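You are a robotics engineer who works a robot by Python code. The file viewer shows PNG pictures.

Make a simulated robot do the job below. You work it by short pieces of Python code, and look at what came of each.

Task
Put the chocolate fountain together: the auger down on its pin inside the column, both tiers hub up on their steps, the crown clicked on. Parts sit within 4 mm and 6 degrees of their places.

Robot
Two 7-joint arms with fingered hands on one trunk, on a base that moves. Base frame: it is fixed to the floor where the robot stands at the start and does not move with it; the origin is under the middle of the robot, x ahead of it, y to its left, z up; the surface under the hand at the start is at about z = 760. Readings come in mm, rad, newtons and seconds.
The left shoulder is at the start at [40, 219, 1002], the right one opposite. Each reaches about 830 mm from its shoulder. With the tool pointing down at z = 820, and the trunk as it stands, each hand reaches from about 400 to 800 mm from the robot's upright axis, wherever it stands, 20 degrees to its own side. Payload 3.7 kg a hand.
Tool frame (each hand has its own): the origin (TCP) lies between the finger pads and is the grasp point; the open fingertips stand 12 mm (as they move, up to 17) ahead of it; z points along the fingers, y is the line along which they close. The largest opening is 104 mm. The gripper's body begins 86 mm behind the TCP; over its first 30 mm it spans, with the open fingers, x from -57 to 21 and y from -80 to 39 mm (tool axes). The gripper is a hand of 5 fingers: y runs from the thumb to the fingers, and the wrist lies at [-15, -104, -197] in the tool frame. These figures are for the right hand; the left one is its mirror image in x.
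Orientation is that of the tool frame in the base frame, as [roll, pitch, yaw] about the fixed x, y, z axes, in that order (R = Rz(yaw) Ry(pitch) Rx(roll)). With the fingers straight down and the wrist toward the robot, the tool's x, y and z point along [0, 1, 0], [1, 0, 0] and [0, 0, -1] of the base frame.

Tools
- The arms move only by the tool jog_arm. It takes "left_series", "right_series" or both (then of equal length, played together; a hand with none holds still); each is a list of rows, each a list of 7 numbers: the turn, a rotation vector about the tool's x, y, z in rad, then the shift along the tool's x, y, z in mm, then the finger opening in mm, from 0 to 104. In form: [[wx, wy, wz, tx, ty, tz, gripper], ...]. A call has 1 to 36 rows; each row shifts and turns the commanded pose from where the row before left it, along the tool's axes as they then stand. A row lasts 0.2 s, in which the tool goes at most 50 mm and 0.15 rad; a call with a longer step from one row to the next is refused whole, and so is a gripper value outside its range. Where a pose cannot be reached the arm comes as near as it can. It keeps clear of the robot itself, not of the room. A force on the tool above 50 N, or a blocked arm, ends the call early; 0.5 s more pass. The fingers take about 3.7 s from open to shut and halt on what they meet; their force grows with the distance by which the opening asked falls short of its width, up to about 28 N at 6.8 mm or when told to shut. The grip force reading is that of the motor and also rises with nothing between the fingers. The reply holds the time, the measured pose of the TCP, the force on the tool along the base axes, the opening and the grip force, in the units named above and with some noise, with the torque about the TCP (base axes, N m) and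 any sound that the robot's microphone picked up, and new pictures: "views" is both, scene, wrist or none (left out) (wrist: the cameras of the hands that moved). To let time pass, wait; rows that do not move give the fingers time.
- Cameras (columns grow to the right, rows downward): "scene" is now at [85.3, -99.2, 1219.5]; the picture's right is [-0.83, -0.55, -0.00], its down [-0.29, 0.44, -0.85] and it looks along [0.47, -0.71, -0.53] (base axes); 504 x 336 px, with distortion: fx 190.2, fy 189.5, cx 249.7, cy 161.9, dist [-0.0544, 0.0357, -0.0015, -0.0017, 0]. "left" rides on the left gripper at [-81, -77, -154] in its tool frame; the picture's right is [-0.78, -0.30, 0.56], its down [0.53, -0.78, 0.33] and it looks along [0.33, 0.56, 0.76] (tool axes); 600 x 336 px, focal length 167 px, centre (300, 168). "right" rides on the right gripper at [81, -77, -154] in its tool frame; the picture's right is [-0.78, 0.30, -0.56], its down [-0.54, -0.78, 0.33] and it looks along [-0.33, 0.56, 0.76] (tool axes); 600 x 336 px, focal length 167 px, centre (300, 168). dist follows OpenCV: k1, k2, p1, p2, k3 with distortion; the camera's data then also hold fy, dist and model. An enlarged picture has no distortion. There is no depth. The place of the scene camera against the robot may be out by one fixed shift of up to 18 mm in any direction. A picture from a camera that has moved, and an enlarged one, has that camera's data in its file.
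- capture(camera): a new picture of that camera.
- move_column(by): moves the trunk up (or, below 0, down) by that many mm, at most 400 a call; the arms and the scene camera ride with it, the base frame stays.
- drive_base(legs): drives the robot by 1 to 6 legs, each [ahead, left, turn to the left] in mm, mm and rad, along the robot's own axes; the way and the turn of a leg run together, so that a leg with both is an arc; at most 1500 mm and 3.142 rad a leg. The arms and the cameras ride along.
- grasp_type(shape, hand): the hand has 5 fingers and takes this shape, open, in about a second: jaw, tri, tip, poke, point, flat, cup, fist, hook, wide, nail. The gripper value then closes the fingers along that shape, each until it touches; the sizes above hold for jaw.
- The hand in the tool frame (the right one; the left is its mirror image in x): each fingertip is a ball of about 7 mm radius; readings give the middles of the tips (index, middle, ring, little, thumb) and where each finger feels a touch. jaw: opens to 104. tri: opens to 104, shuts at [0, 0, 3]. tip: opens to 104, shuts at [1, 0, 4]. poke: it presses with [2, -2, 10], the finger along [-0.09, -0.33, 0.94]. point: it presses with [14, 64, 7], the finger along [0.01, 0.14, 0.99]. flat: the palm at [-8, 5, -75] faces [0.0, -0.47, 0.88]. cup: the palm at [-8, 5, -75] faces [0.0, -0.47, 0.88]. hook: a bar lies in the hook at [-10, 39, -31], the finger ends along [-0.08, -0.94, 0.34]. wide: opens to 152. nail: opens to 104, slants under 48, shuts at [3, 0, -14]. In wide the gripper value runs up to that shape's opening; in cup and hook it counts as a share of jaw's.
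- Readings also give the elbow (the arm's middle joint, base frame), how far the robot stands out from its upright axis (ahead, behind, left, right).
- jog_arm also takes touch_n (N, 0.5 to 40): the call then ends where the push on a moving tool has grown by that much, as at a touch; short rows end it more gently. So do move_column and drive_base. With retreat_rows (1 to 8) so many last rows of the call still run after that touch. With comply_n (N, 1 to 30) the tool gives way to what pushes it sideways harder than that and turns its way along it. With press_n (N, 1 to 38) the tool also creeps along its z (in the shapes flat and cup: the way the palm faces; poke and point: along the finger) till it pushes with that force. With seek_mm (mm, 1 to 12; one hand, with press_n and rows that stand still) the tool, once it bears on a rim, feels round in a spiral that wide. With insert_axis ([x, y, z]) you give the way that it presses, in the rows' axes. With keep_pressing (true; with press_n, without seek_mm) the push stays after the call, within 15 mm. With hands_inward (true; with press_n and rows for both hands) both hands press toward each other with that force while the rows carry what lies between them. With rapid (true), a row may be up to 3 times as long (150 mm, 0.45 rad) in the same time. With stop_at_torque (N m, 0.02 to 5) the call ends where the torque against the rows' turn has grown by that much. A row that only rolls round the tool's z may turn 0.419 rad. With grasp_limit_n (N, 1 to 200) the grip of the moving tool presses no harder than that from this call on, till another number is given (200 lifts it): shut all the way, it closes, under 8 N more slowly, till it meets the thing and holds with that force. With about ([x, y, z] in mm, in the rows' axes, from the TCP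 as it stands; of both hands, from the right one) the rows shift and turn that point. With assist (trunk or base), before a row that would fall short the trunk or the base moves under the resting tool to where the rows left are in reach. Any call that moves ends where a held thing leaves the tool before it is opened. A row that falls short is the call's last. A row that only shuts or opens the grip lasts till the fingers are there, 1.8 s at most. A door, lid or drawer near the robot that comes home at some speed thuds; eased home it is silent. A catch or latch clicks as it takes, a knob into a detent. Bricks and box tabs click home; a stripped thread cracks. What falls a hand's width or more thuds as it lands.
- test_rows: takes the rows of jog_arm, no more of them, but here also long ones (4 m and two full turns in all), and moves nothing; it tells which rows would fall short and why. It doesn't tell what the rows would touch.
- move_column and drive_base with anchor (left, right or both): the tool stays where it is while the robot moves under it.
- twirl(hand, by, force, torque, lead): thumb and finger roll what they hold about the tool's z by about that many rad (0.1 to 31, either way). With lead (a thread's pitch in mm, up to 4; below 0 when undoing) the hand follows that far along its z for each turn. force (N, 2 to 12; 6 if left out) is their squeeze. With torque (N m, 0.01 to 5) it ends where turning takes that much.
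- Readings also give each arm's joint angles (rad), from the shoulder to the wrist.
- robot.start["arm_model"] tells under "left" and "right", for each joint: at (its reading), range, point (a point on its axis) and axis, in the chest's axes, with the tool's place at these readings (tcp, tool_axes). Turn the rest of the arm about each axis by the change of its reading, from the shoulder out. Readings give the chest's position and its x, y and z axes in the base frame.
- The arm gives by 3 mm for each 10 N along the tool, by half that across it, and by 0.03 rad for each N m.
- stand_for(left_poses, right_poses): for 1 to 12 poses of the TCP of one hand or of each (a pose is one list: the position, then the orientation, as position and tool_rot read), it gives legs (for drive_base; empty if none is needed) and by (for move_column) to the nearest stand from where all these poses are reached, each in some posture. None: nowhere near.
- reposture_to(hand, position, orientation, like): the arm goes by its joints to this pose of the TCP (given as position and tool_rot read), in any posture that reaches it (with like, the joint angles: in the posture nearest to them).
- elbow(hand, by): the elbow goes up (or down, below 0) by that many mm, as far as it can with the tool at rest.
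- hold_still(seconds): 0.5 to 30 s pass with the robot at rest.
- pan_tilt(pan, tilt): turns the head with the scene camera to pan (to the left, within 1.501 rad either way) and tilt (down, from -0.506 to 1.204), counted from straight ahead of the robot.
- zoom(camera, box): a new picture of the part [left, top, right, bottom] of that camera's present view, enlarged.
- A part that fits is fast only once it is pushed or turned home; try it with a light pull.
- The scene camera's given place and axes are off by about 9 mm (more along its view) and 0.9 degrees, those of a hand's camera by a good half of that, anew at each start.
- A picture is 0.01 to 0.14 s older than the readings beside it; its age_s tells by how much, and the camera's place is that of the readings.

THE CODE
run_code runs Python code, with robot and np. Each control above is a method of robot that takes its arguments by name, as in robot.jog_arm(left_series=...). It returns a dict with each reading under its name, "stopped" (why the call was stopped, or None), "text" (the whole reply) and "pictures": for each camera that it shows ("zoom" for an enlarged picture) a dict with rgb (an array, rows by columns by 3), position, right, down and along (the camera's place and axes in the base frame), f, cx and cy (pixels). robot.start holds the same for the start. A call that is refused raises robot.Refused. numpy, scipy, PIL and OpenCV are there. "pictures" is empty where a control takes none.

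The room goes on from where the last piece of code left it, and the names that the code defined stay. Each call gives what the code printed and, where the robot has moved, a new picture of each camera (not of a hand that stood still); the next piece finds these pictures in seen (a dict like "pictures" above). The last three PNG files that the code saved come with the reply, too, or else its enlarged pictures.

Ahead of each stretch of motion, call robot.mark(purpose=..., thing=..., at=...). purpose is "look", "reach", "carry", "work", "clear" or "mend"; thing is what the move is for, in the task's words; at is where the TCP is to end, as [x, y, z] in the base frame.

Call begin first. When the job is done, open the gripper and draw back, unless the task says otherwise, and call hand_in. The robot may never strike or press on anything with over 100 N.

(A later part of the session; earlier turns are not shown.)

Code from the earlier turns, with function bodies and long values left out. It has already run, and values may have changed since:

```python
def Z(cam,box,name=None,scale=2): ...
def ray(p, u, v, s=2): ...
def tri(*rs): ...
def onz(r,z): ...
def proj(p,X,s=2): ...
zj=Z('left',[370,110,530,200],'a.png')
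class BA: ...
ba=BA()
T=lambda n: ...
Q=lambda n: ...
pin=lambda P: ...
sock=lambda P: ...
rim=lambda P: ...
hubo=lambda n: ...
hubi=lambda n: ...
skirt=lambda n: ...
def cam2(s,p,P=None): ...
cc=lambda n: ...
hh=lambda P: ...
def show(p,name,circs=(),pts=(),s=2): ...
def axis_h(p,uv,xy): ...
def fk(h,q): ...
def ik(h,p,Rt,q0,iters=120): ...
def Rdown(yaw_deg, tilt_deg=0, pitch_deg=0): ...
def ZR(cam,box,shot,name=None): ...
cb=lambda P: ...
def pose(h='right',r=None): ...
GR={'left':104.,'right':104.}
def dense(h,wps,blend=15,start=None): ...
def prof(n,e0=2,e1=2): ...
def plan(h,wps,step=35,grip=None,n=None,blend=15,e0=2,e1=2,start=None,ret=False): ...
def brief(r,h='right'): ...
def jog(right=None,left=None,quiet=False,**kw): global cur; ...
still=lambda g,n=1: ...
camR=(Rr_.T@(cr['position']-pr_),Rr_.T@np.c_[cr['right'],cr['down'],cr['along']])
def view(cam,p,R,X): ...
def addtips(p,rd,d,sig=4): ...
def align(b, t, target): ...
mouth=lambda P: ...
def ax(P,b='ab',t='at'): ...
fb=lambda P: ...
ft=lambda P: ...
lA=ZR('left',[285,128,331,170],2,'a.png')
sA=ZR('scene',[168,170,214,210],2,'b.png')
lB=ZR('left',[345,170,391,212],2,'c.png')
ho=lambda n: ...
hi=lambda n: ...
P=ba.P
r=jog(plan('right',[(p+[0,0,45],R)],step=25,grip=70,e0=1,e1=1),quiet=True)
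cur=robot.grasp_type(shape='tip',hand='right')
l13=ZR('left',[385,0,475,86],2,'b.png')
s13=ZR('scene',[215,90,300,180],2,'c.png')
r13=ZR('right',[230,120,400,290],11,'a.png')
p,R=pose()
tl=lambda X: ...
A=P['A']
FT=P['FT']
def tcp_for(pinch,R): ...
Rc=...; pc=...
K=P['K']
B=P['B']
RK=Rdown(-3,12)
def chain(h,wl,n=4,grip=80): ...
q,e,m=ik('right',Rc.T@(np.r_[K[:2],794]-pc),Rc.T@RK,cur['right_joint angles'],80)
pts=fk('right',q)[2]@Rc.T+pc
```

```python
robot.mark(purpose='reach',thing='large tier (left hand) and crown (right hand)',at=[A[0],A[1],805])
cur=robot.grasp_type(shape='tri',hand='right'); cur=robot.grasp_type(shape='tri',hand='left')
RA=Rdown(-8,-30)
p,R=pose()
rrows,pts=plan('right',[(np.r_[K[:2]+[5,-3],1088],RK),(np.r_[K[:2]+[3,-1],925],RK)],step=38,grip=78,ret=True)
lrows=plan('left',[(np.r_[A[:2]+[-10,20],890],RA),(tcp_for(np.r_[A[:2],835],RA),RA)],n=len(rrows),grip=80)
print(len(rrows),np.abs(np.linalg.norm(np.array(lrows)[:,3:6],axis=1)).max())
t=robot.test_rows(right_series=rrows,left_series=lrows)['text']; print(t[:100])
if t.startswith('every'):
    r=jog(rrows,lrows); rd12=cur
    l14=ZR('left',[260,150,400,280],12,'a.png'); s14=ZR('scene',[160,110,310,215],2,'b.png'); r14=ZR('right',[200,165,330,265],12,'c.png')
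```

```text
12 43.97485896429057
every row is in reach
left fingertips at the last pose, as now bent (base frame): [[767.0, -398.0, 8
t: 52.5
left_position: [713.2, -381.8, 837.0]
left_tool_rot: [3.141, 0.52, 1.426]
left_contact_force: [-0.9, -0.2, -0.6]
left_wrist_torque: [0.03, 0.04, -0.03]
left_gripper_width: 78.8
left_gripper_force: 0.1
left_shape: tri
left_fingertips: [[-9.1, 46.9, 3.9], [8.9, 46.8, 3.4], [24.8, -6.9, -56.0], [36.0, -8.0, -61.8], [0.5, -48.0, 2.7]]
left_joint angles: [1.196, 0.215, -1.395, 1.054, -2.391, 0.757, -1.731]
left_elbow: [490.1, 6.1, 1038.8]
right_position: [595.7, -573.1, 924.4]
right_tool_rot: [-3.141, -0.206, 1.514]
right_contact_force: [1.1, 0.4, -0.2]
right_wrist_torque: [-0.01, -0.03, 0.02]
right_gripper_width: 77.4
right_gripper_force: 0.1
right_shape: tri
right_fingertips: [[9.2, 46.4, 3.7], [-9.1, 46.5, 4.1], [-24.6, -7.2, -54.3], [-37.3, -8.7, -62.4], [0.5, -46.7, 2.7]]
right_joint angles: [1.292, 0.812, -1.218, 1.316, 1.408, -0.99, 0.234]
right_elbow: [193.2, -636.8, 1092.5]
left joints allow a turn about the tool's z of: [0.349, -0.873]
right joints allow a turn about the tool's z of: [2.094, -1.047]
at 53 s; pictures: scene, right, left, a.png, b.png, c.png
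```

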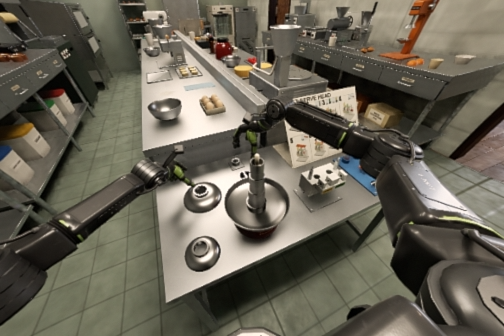

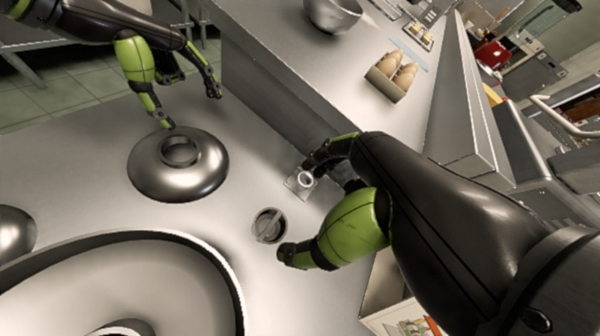

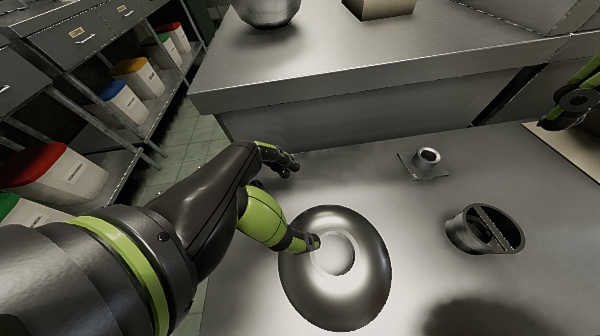

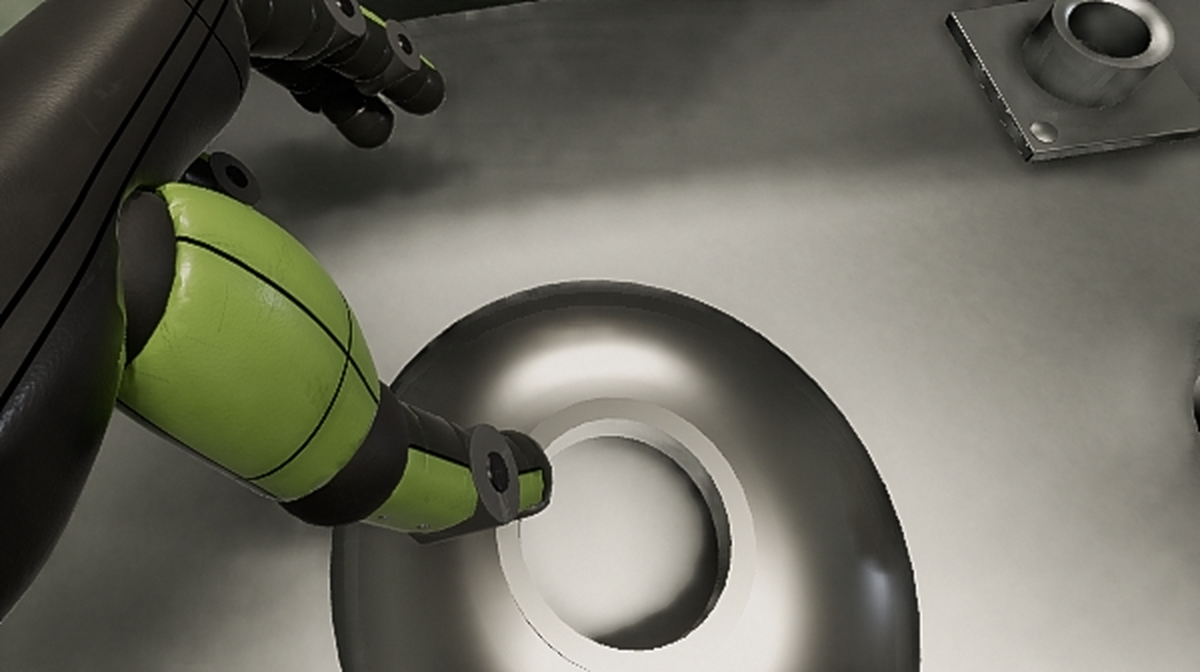

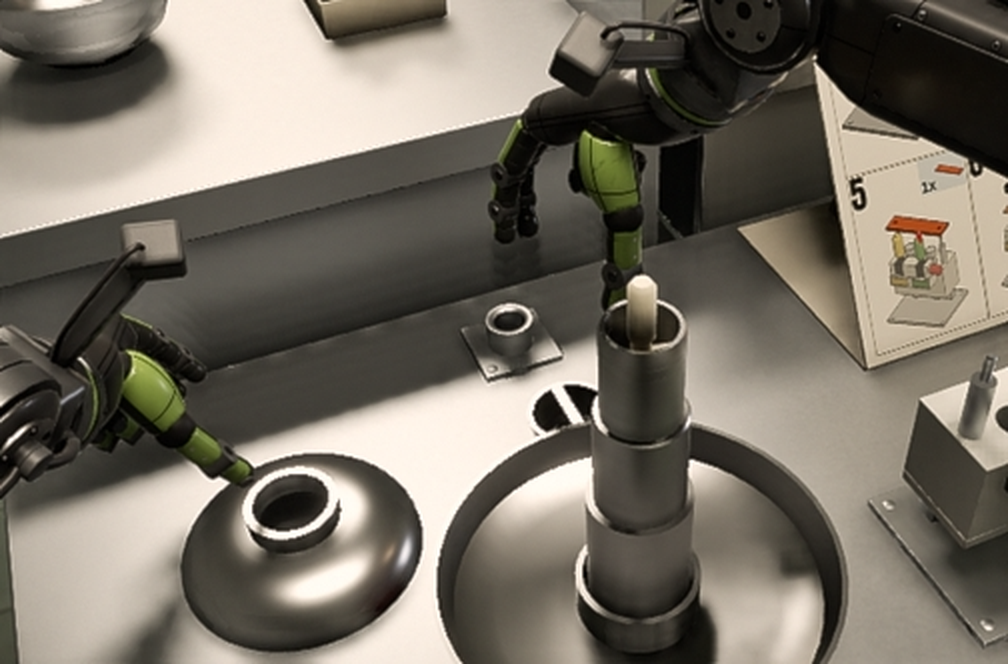

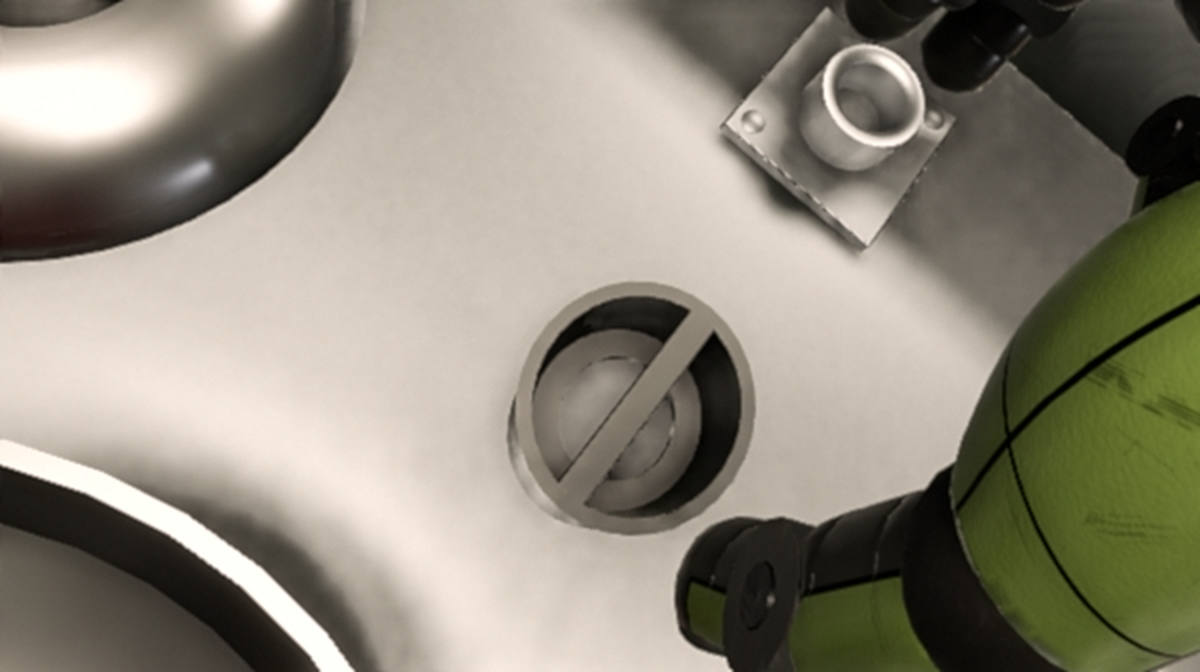

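```python
r15=ZR('right',[90,20,260,205],12); l15=ZR('left',[435,195,535,265],12,'b.png')
pL,RL_=pose('left'); tipsL=np.array(cur['left_fingertips'])@RL_.T+pL
show(r15,'a.png',[hubo('A')(P)],list(tipsL))
show(l14,'c.png',[hubo('A')(P),hubi('A')(P),skirt('A')(P)],list(tipsL)+[P['screw']])
```

```text
at 53 s; pictures: b.png, a.png, c.png
```

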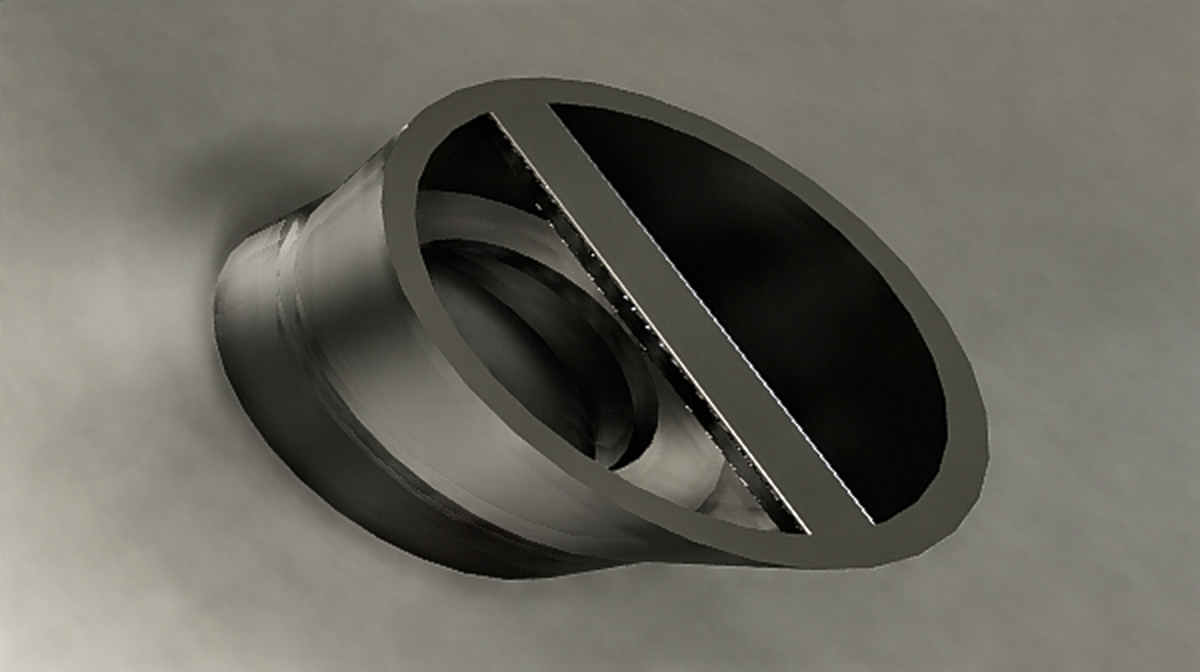

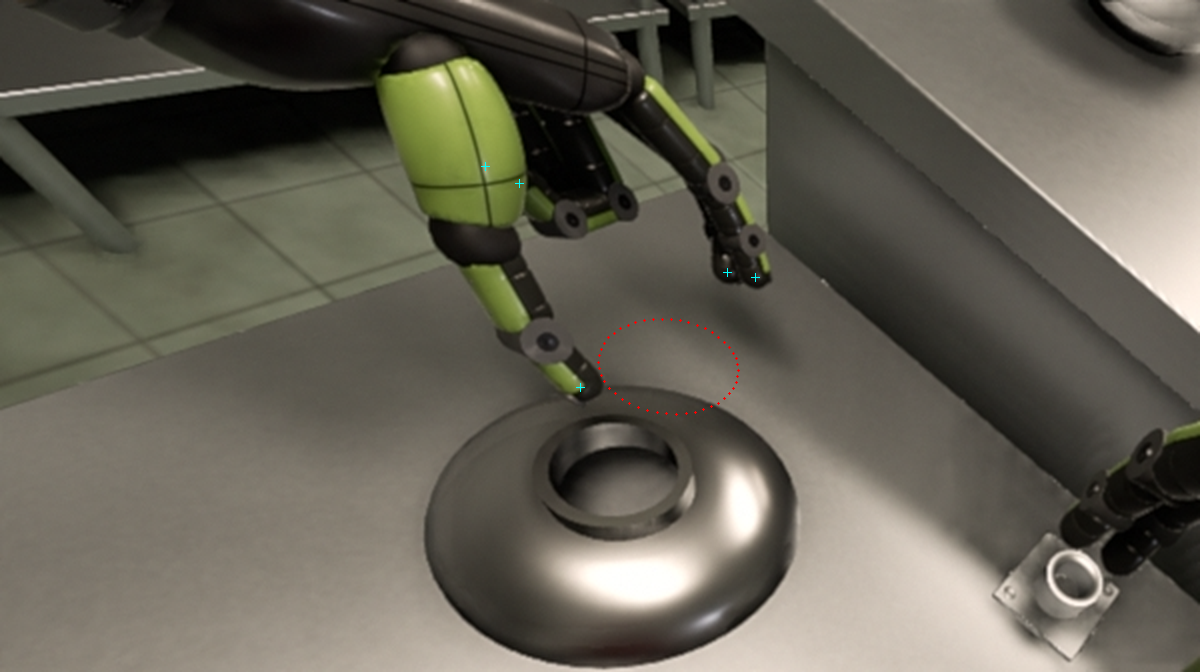

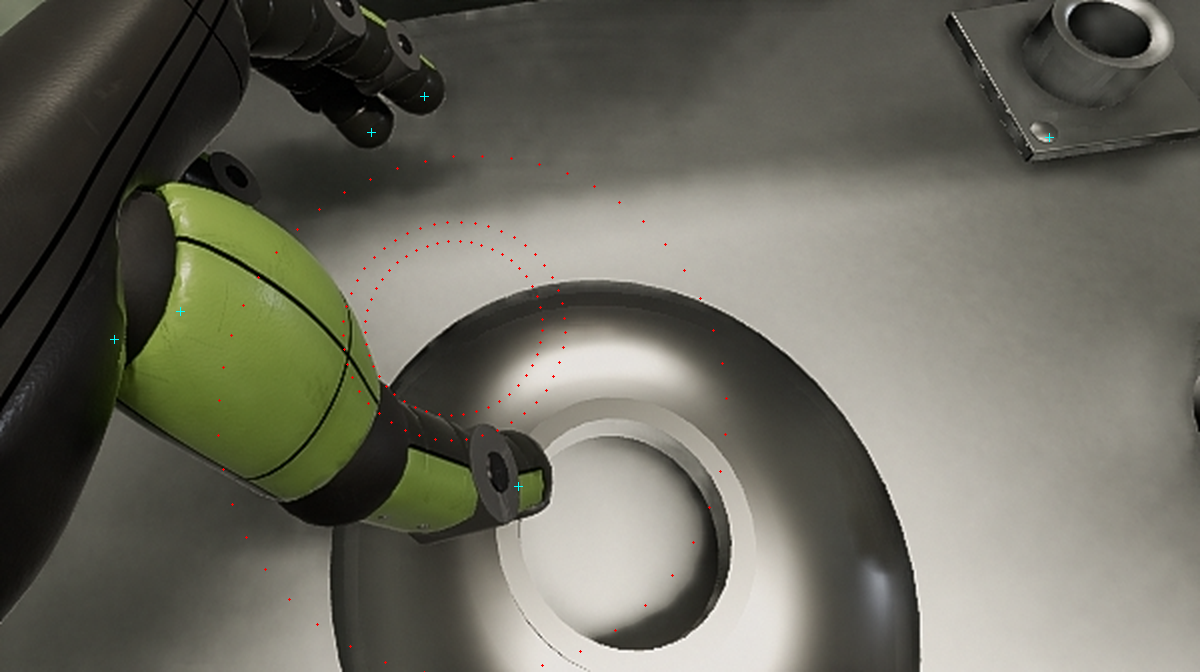

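```python
ba.add('A2',[650,-400,806.4])
a2o=lambda P:(P['A2'],P['A'][3]); a2i=lambda P:(P['A2'],P['A'][4]); a2s=lambda P:(np.r_[P['A2'][:2],P['T']+1],P['A'][5])
ba.circ(l14,a2o,[(615,397),(756,540),(497,535),(560,655)],sig=2,tag='A2');ba.circ(l14,a2i,[(615,418),(732,545),(637,650),(519,535)],sig=2,tag='A2i')
ba.circ(l14,a2s,[(330,580),(600,280),(920,630)],sig=2,tag='A2s')
ba.circ(r15,a2o,[(534,470),(612,414),(693,472),(613,528)],tag='A2');ba.circ(r15,a2i,[(549,470),(612,424),(678,471),(613,515)],tag='A2i')
ba.circ(r15,a2s,[(424,530),(798,515),(610,667)],tag='A2s')
ba.circ(s14,a2o,[(243,508),(298,465),(339,497),(283,541)],tag='A2');ba.circ(s14,a2s,[(181,575),(423,535),(280,650)],tag='A2s')
ba.pt(l14,Q('screw'),(1044,131),tag='scr');ba.pt(l14,Q('pl1'),(952,13),tag='pl1');ba.pt(l14,Q('pl2'),(1034,152),tag='pl2')
ba.pt(r14,Q('screw'),(753,121),tag='scr');ba.pt(r14,Q('pl2'),(723,124),tag='pl2');ba.pt(r14,Q('pl3'),(867,245),tag='pl3')
print('crown now',onz(ray(ba.cam(r14),636,408),803),P['K'])
ba.circ(r14,hubo('K'),[(516,405),(635,282),(755,410),(637,534)],tag='K');ba.circ(l15,hubo('K'),[(382,205),(535,77),(989,445),(835,569)],sig=4,tag='K')
def addtipsL(p,rd,d,sig=4):
    pp,RR=pose('left',rd); tp=np.array(rd['left_fingertips'])@RR.T+pp
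    for i,uv in d.items(): ba.pt(p,(lambda P,X=tp[i]:X),uv,sig=sig,tag='tipL%d'%i)
addtipsL(r15,rd12,{0:(756,275),1:(727,269),4:(585,384)},3);addtipsL(l14,rd12,{0:(419,89),1:(367,123),4:(520,478)},6)
ba.solve(verbose=0);P=ba.P
print({k:P[k] for k in ('T','A','A2','K','FT','shot_left_12','shot_right_12','cam_left','cam_right')},'moved',np.linalg.norm(P['A2'][:2]-P['A'][:2]))
for o in ba.obs[-22:]: print(o[5],ba.res1(o,P,{}))
s15=ZR('scene',[165,140,305,275],2)
show(s15,'a.png',[a2o(P),hubo('B')(P),skirt('B')(P),hubo('K')(P),rim(P),mouth(P)])
```

```text
crown now [ 591.943 -570.535  803.   ] [ 592.849 -571.392  803.097   28.631]
{'T': array([761.634]), 'A': array([ 711.606, -380.318,  806.602,   28.533,   22.94 ,   75.202]), 'A2': array([ 650.193, -393.749,  806.43 ]), 'K': array([ 592.795, -571.213,  802.855,   28.795]), 'FT': array([ 436.818, -479.498, 1029.578]), 'shot_left_12': array([-0.001,  0.001,  0.001,  0.111,  0.589, -0.186]), 'shot_right_12': array([-0.001,  0.001, -0.001, -0.144,  0.493,  0.265]), 'cam_left': array([  0.006,  -0.001,  -0.001,   2.631,  -3.894, -11.657]), 'cam_right': array([ 0.002, -0.006, -0.002, -1.801, -0.335, 17.536])} moved 62.8648084664031
A2 [-0.576 -0.381 -0.774  0.112]
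A2i [0.98  0.736 0.109 0.754]
A2s [-0.091  0.651  0.35 ]
A2 [-1.516  0.009 -0.143  0.131]
A2i [ 0.014  0.297 -0.494 -0.542]
A2s [ 0.894 -1.931 -0.395]
A2 [-0.252  1.164  0.488  1.234]
A2s [-0.334 -0.295 -0.367]
scr [ 0.531 -0.212]
pl1 [-0.295 -0.14 ]
pl2 [-0.172  0.851]
scr [-0.443 -0.226]
pl2 [ 0.556 -0.089]
pl3 [0.012 0.416]
K [ 0.01  -0.321  0.595  0.098]
K [0.836 0.116 0.105 0.534]
tipL0 [-0.037 -0.119]
tipL1 [0.053 0.275]
tipL4 [-1.379  0.006]
tipL0 [ 0.702 -0.011]
tipL1 [0.568 0.304]
tipL4 [-0.709 -0.539]
at 53 s; pictures: a.png
```

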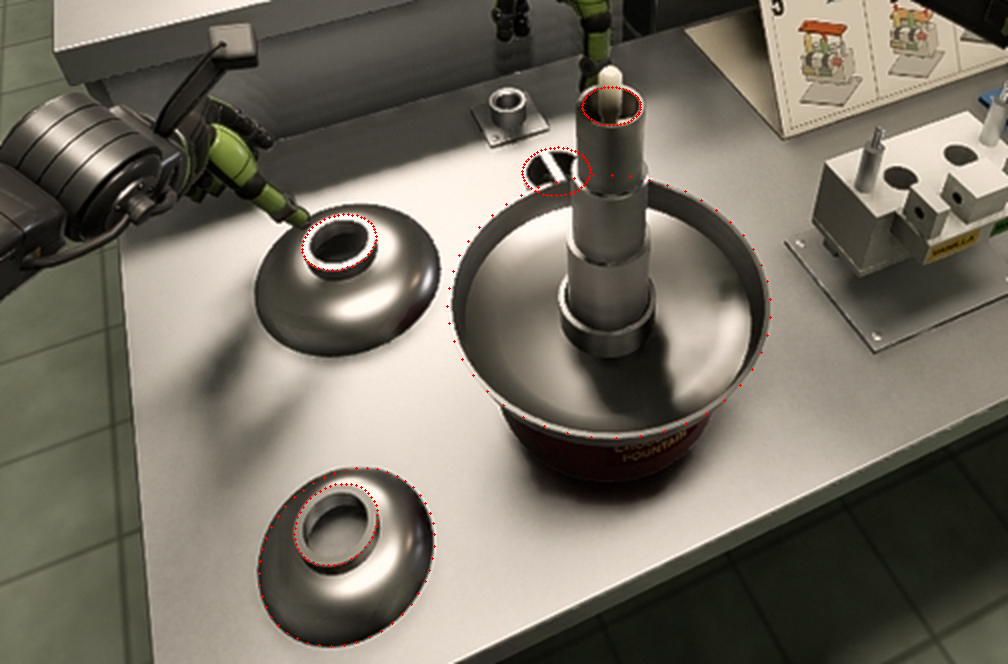

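```python
A2=P['A2'].copy(); K=P['K'].copy()
robot.mark(purpose='reach',thing='large tier (left hand) and crown (right hand)',at=[A2[0],A2[1],805])
RA=Rdown(-8,-30,-0.7)
def tcp_for(pinch,R): return np.array(pinch)-R@[0,0,3.3]
rrows=plan('right',[(tcp_for(np.r_[K[:2],840],RK),RK),(tcp_for(np.r_[K[:2],791],RK),RK)],n=9,grip=76,e0=1,e1=3)
lrows,pts=plan('left',[(tcp_for(np.r_[A2[:2],833],RA),RA),(tcp_for(np.r_[A2[:2],805],RA),RA)],n=9,grip=72,blend=4,e0=1,e1=3,ret=True)
print(pts.T)
r=jog(rrows,lrows); rd13=cur
l16=ZR('left',[255,140,375,260],13,'a.png'); r16=ZR('right',[255,150,345,260],13,'b.png'); r17=ZR('right',[40,0,260,140],13,'c.png')
for h,c in (('left',A2),('right',K[:3])):
    pp,RR=pose(h); print(h,(np.array(cur[h+'_fingertips'])@RR.T+pp-c)[[0,1,4]])
```

```text
[[ 713.2    706.915  694.345  681.775  669.205  656.638  650.407  650.388  650.388  650.388]
 [-381.8   -382.832 -384.895 -386.958 -389.021 -391.084 -392.107 -392.11  -392.11  -392.11 ]
 [ 837.     836.886  836.657  836.428  836.2    835.865  826.968  817.413  811.043  807.858]]
t: 55.0
left_position: [649.2, -391.1, 807.3]
left_tool_rot: [3.131, 0.527, 1.429]
left_contact_force: [-0.1, 0.0, -0.4]
left_wrist_torque: [0.04, -0.01, -0.04]
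left_gripper_width: 71.4
left_gripper_force: 0.1
left_shape: tri
left_fingertips: [[-7.4, 43.0, 3.7], [9.3, 43.3, 3.7], [24.8, -6.9, -56.0], [36.3, -7.6, -61.1], [0.6, -43.4, 2.1]]
left_joint angles: [1.1, 0.236, -1.426, 1.274, -2.635, 0.857, -1.471]
left_elbow: [474.8, 15.1, 1013.5]
right_position: [592.4, -572.4, 793.6]
right_tool_rot: [-3.141, -0.206, 1.514]
right_contact_force: [0.4, 0.0, 0.4]
right_wrist_torque: [0.02, 0.01, -0.02]
right_gripper_width: 76.2
right_gripper_force: 0.1
right_shape: tri
right_fingertips: [[8.9, 44.6, 4.5], [-8.7, 44.4, 3.5], [-24.6, -7.2, -54.3], [-37.3, -8.7, -62.4], [-0.6, -46.5, 2.8]]
right_joint angles: [1.084, 0.744, -1.264, 1.169, 1.389, -0.738, 0.12]
right_elbow: [193.4, -618.5, 1041.9]
left joints allow a turn about the tool's z of: [1.571, -1.396]
right joints allow a turn about the tool's z of: [1.92, -0.698]
left [[ 40.477 -11.38    1.788]
 [ 42.815   2.868  -6.608]
 [-44.042   8.018  -1.644]]
right [[ 44.677   5.904 -11.865]
 [ 43.489 -11.489 -14.486]
 [-46.823   1.433 -12.091]]
at 55 s; pictures: scene, right, left, a.png, b.png, c.png
```

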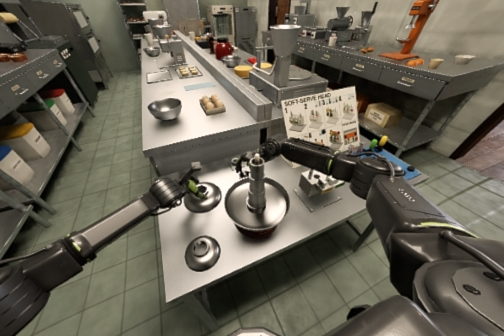

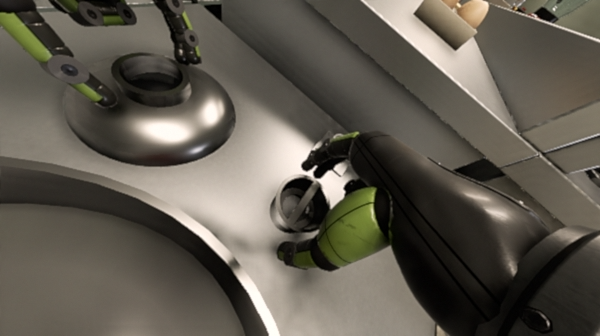

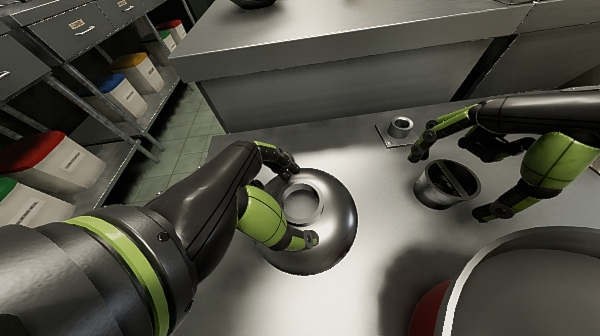

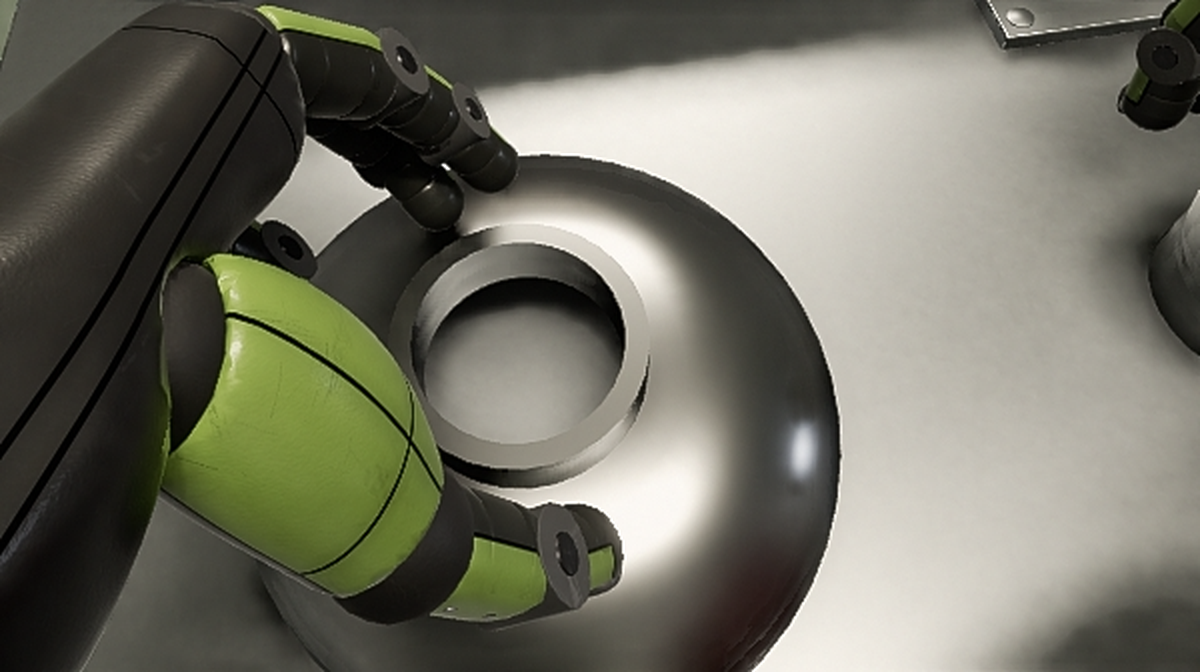

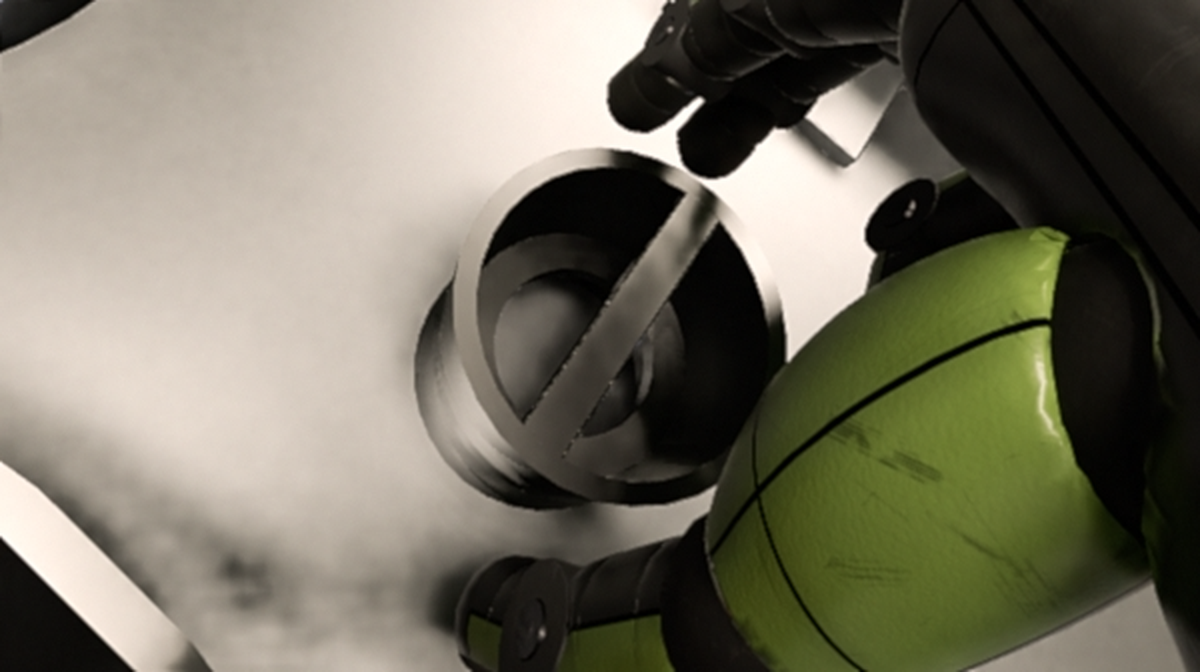

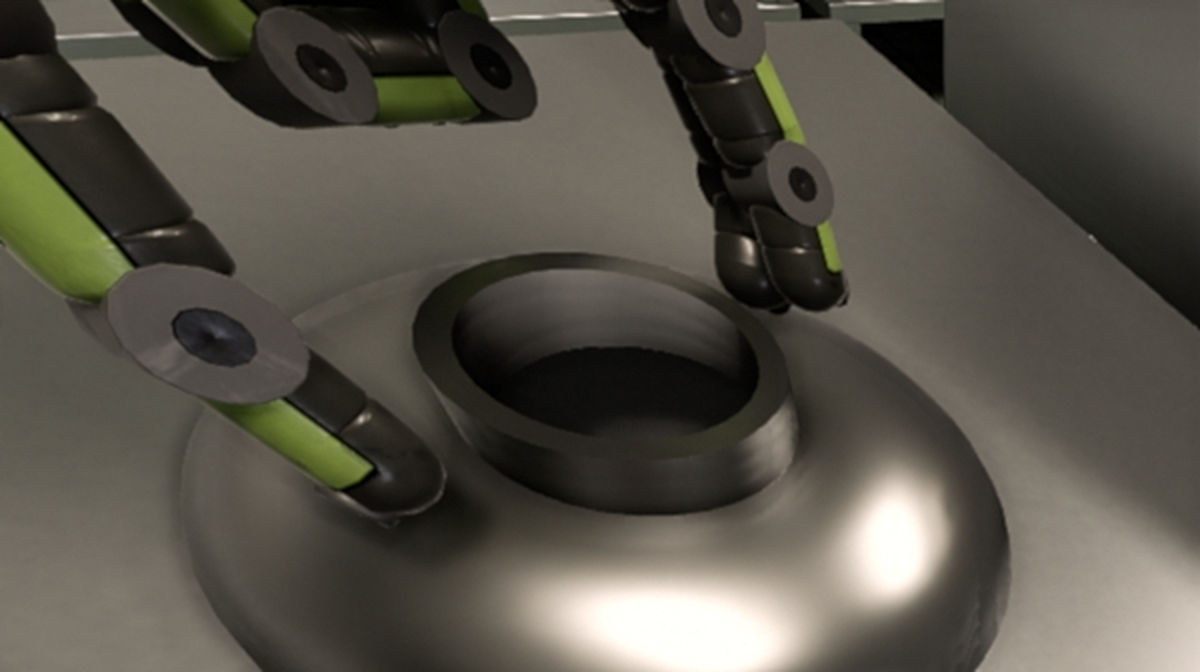

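```python
ba.circ(l16,a2o,[(525,224),(650,345),(512,468),(392,335)],sig=2,tag='A2');ba.circ(l16,a2i,[(522,242),(625,343),(513,443),(412,340)],sig=2,tag='A2i')
ba.circ(l16,a2s,[(545,154),(841,450)],sig=2,tag='A2s');ba.pt(l16,Q('screw'),(1020,17),tag='scr')
ba.circ(r17,a2o,[(412,335),(565,252),(791,385),(645,459)],sig=2,tag='A2');ba.circ(r17,a2i,[(452,335),(575,268),(759,373),(635,437)],sig=2,tag='A2i')
ba.circ(r17,lambda P:(P['A2']-[0,0,P['Ah'][0]],P['A'][3]),[(660,514)],sig=2);ba.circ(r17,lambda P:(P['A2']-[0,0,P['Ah'][1]],P['A'][4]),[(610,347)],sig=2)
ba.circ(r16,hubo('K'),[(453,300),(600,148),(786,345),(640,505)],sig=2,tag='K')
addtipsL(r17,rd13,{0:(812,280),1:(752,277),4:(402,480)},6)
ba.solve(verbose=0);P=ba.P
print({k:P[k] for k in ('T','A','Ah','A2','K','FT','shot_left_13','shot_right_13')})
A2=P['A2'].copy();K=P['K'].copy()
pl,Rl=pose('left'); dl=tcp_for(A2-[0,0,3.8],Rl)-pl; print(dl)
pr,Rr=pose('right'); dr=tcp_for(np.r_[K[:2],791],Rr)-pr; print(dr)
r=jog([[0,0,0,*(Rr.T@dr*0.7),66.]],[[0,0,0,*(Rl.T@dl),64.]],quiet=True); print(r['left_contact_force'],r['stopped'])
r=jog(still(0,1),still(0,1),grasp_limit_n=14); rd14=cur
l18=ZR('left',[255,140,375,260],14,'a.png'); r18=ZR('right',[255,150,345,260],14,'b.png'); r19=ZR('right',[40,0,260,140],14,'c.png')
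for h,c in (('left',A2),('right',K[:3])):
    pp,RR=pose(h); print(h,(np.array(cur[h+'_fingertips'])@RR.T+pp-c)[[0,1,4]])
```

```text
{'T': array([762.397]), 'A': array([ 711.003, -379.732,  807.23 ,   28.419,   23.002,   75.235]), 'Ah': array([13.667, 17.485]), 'A2': array([ 649.694, -393.144,  807.074]), 'K': array([ 592.186, -570.637,  803.408,   28.788]), 'FT': array([ 436.459, -479.051, 1030.29 ]), 'shot_left_13': array([-0.001,  0.   ,  0.   , -0.257,  0.2  , -0.627]), 'shot_right_13': array([ 0.   , -0.   , -0.   ,  0.021, -0.485,  0.243])}
[ 0.694 -0.396 -1.174]
[-0.25   1.089  0.63 ]
[-0.9, -0.2, 0.2] None
t: 57.0
left_position: [649.2, -392.6, 808.7]
left_tool_rot: [3.122, 0.532, 1.425]
left_contact_force: [-0.3, 0.0, 2.7]
left_mean force: [-0.36, 0.21, 1.51]
left_wrist_torque: [-0.07, -0.21, -0.02]
left_gripper_width: 46.6
left_gripper_force: 13.7
left_shape: tri
left_fingertips: [[-8.8, 28.8, 3.0], [8.9, 35.0, 3.7], [25.5, -5.7, -64.2], [38.0, -6.5, -68.0], [1.5, -28.2, 2.9]]
left_touch: [[-5.6, 28.9, 7.6], [8.1, 31.0, 4.8], -, -, [-0.2, -24.1, 3.3]]
left_joint angles: [1.1, 0.234, -1.426, 1.271, -2.644, 0.852, -1.468]
left_elbow: [477.2, 13.6, 1012.6]
right_position: [593.9, -572.5, 793.9]
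right_tool_rot: [-3.141, -0.207, 1.523]
right_contact_force: [-0.5, -0.4, -0.3]
right_mean force: [0.09, -0.15, 0.11]
right_wrist_torque: [0.0, 0.01, -0.01]
right_gripper_width: 46.5
right_gripper_force: 13.8
right_shape: tri
right_fingertips: [[8.9, 30.6, 4.2], [-8.7, 30.7, 3.9], [-24.6, -6.5, -59.6], [-36.5, -7.1, -65.8], [-0.2, -31.1, 3.7]]
right_touch: [[6.9, 27.0, 3.0], [-7.5, 26.1, 2.7], -, -, [-0.4, -25.8, 1.5]]
right_joint angles: [1.084, 0.74, -1.26, 1.164, 1.4, -0.742, 0.103]
right_elbow: [194.8, -618.4, 1041.9]
left joints allow a turn about the tool's z of: [1.571, -1.222]
right joints allow a turn about the tool's z of: [1.92, -0.698]
left [[ 26.772 -12.373   3.991]
 [ 35.092   1.526  -5.486]
 [-28.4     4.179  -2.11 ]]
right [[ 32.734   6.241 -11.807]
 [ 32.008 -11.029 -15.13 ]
 [-29.326   0.184 -13.152]]
at 57 s; pictures: scene, right, left, a.png, b.png, c.png
```

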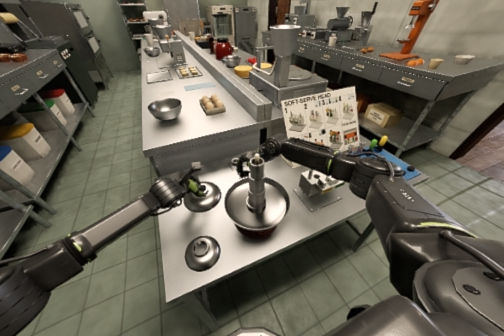

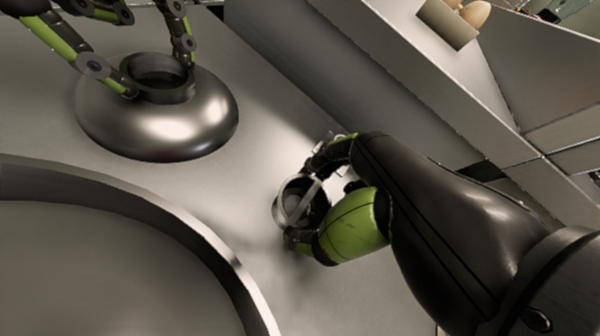

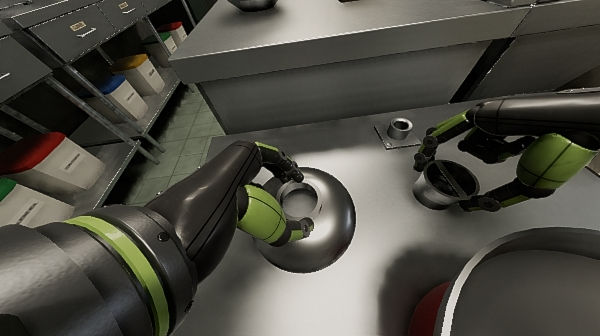

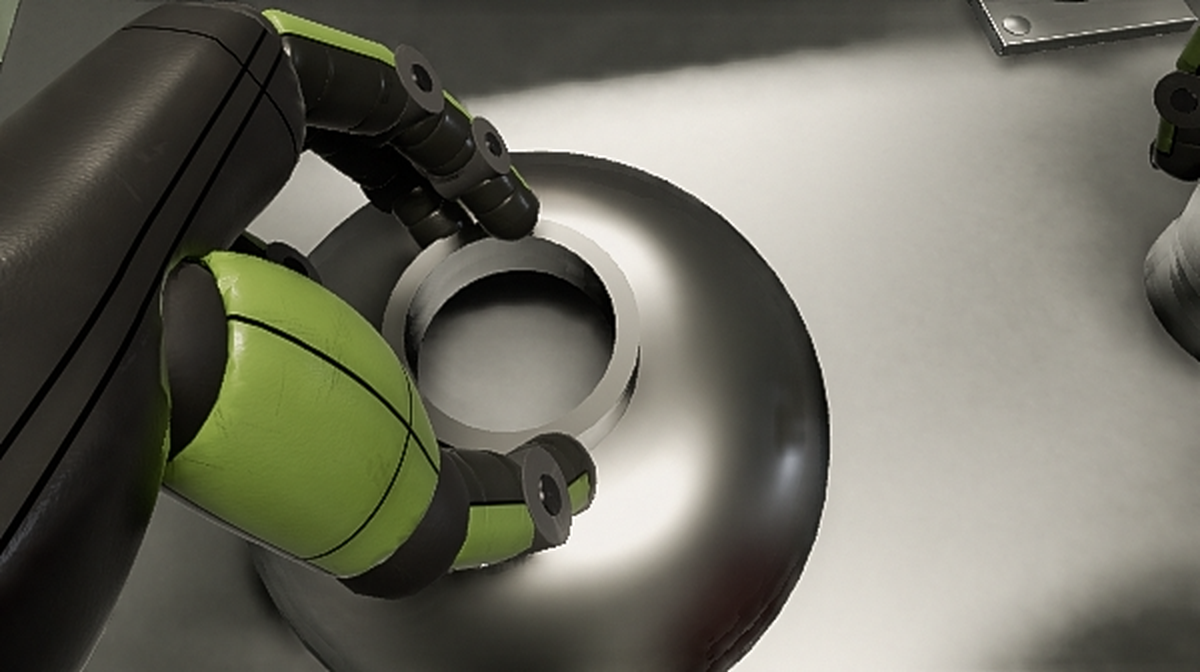

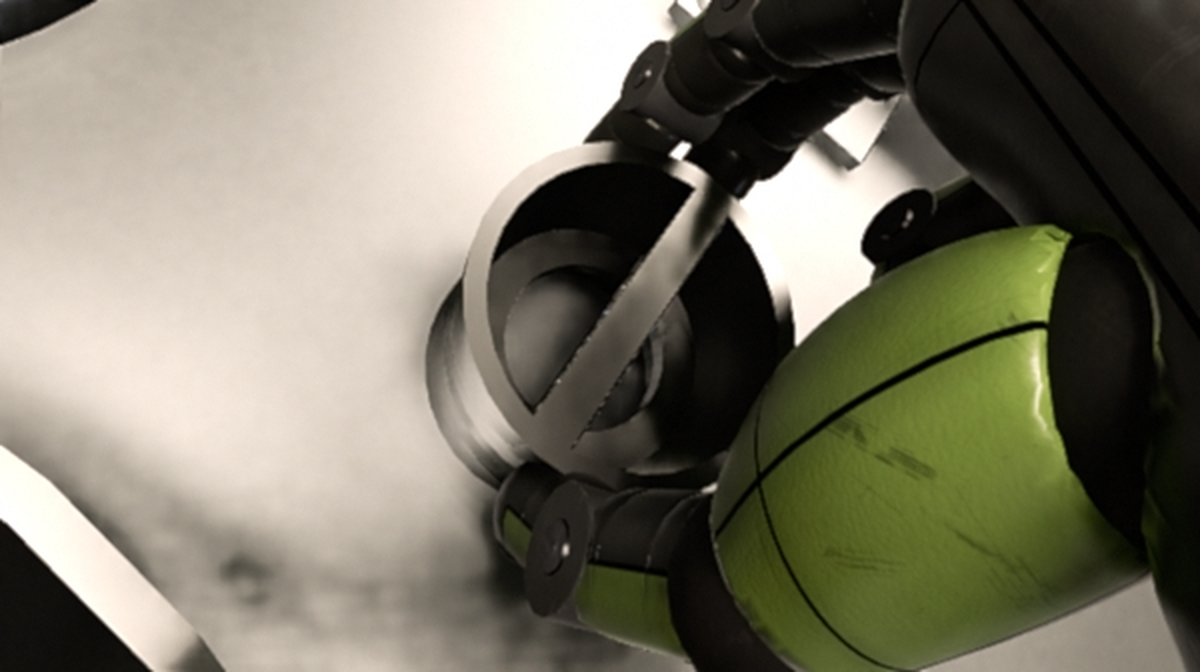

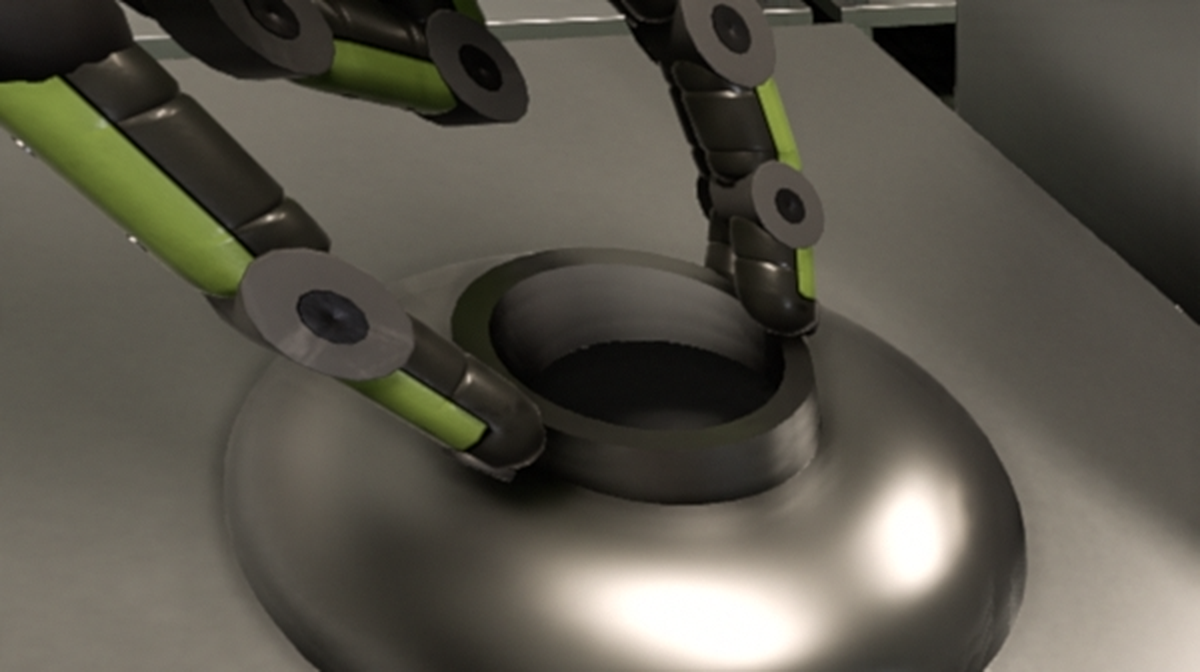

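```python
pl,Rl=pose('left',rd14)
q=ba.cam(l18)
def seg_dist(o,d,c,a,h0,h1):
    hs=np.linspace(h0,h1,60); X=c+hs[:,None]*a; return np.linalg.norm(np.cross(X-o,d),axis=1)
for th in (18,22,25,30):
    a=np.array([-np.sin(np.radians(th)),0,-np.cos(np.radians(th))]); c=np.array([0,0.5,3.3]); out=[]
    for uv in ((303,130),(300,165),(285,195),(262,217),(235,242),(280,262),(350,310),(400,365)):
        o,d=ray(q,*uv); o=Rl.T@(o-pl); d=Rl.T@d
        n=np.cross(d,a); n/=np.linalg.norm(n); ts=np.linspace(30,260,231); X=o+ts[:,None]*d-c; h=X@a; rr=np.linalg.norm(X-h[:,None]*a,axis=1); i=rr.argmin()
        out.append((int(round(n@(o-c))),int(h[i])))
    print(th,out)
# palm edge seen from the right camera earlier: tool-frame position if it lies at x=-15
pl2,Rl2=pose('left',rd12)
for uv in ((640,85),(610,108),(570,110),(520,100),(490,75),(525,170),(520,235)):
    o,d=ray(ba.cam(r15),*uv); o=Rl2.T@(o-pl2); d=Rl2.T@d; print(uv,[(o+d*(x-o[0])/d[0]).round() for x in (-20,-10)])
```

```text
18 [(-2, 93), (-5, 88), (-10, 86), (-14, 87), (-19, 89), (-17, 79), (-16, 58), (-18, 34)]
22 [(-8, 94), (-11, 90), (-15, 88), (-19, 89), (-24, 90), (-22, 79), (-20, 57), (-20, 31)]
25 [(-13, 95), (-16, 90), (-19, 88), (-23, 88), (-28, 90), (-26, 79), (-22, 56), (-22, 28)]
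30 [(-21, 94), (-23, 88), (-27, 86), (-31, 86), (-35, 87), (-32, 76), (-27, 50), (-24, 19)]
(640, 85) [array([-20.,  27., -78.]), array([-10.,  35., -76.])]
(610, 108) [array([-20.,  11., -76.]), array([-10.,  18., -73.])]
(570, 110) [array([-20.,  -3., -79.]), array([-10.,   4., -77.])]
(520, 100) [array([-20., -16., -85.]), array([-10., -10., -84.])]
(490, 75) [array([-20., -20., -93.]), array([-10., -14., -91.])]
(525, 170) [array([-20., -28., -70.]), array([-10., -22., -67.])]
(520, 235) [array([-20., -42., -56.]), array([-10., -37., -53.])]
at 57 s; pictures: none, as the robot has not moved
```

```python
ba.add('A3',P['A2'].copy()); a3o=lambda P:(P['A3'],P['A'][3]); a3i=lambda P:(P['A3'],P['A'][4])
ba.circ(l18,a3o,[(640,335),(384,325),(500,456)],sig=2);ba.circ(l18,a3i,[(616,333),(404,335),(505,432)],sig=2);ba.pt(l18,Q('screw'),(1016,23))
ba.circ(r19,a3o,[(451,320),(600,247),(815,375),(680,447)],sig=2);ba.circ(r19,a3i,[(490,322),(607,263),(784,365),(668,427)],sig=2)
ba.solve(verbose=0);P=ba.P; A3=P['A3'].copy(); print(A3,P['A2'])
robot.mark(purpose='mend',thing='large tier',at=list(A3-[0,0,3]))
RA=Rdown(-8,-26,-0.7)
r=jog(left=still(63,1),quiet=True); print(r['left_gripper_width'],pose('left')[0],r['left_contact_force'])
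t1=tcp_for(A3-[0,0,4],RA)
rows=plan('left',[(t1,RA)],n=2,grip=63,e0=0,e1=0)+plan('left',[(t1-[0,0,3.5],RA)],n=3,grip=63,e0=0,e1=0,start=(t1,RA))
r=jog(left=rows,touch_n=2.5); rd15=cur
pp,RR=pose('left'); print((np.array(cur['left_fingertips'])@RR.T+pp-A3)[[0,1,4]])
l20=ZR('left',[255,140,375,260],15,'a.png'); r20=ZR('right',[40,0,260,140],14,'c.png')
```

```text
[ 653.785 -394.367  806.208] [ 649.728 -393.142  807.105]
64.1 [ 649.6 -391.6  807.6] [0.2, -0.2, -0.3]
t: 59.6
left_position: [654.6, -392.2, 807.4]
left_tool_rot: [3.126, 0.454, 1.427]
left_contact_force: [-0.3, 1.0, 1.0]
left_wrist_torque: [0.0, 0.01, 0.05]
left_gripper_width: 64.3
left_gripper_force: 0.1
left_shape: tri
left_fingertips: [[-8.7, 39.2, 4.2], [9.1, 39.4, 3.6], [25.5, -6.9, -55.4], [37.7, -8.3, -62.0], [-0.2, -40.4, 3.4]]
left_touch: [-, [13.4, 38.9, 11.4], -, -, -]
left_joint angles: [1.133, 0.195, -1.45, 1.22, -2.604, 0.901, -1.518]
left_elbow: [480.4, 2.4, 1020.2]
right_position: [594.2, -572.2, 794.1]
right_tool_rot: [-3.141, -0.207, 1.523]
right_contact_force: [-0.8, 0.1, 0.1]
right_wrist_torque: [-0.01, 0.01, 0.0]
right_gripper_width: 46.1
right_gripper_force: 13.8
right_shape: tri
right_fingertips: [[8.9, 30.6, 4.2], [-8.7, 30.7, 3.9], [-24.1, -3.7, -65.6], [-37.0, -6.2, -71.6], [-0.2, -31.1, 3.7]]
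right_touch: [[7.3, 27.3, 3.0], [-8.2, 26.4, 4.0], -, -, [0.1, -25.9, 2.0]]
right_joint angles: [1.084, 0.742, -1.26, 1.166, 1.4, -0.742, 0.105]
right_elbow: [194.8, -618.4, 1041.9]
left joints allow a turn about the tool's z of: [0.698, -1.222]
stopped in row 4 (left hand): the force on the tool changed by as much as was asked; the commanded pose now lies on the row's line, as far along as the tool got
[[ 38.325 -12.755   1.782]
 [ 40.844   3.311  -5.482]
 [-39.39    6.021  -2.342]]
at 60 s; pictures: scene, left, a.png, c.png
```

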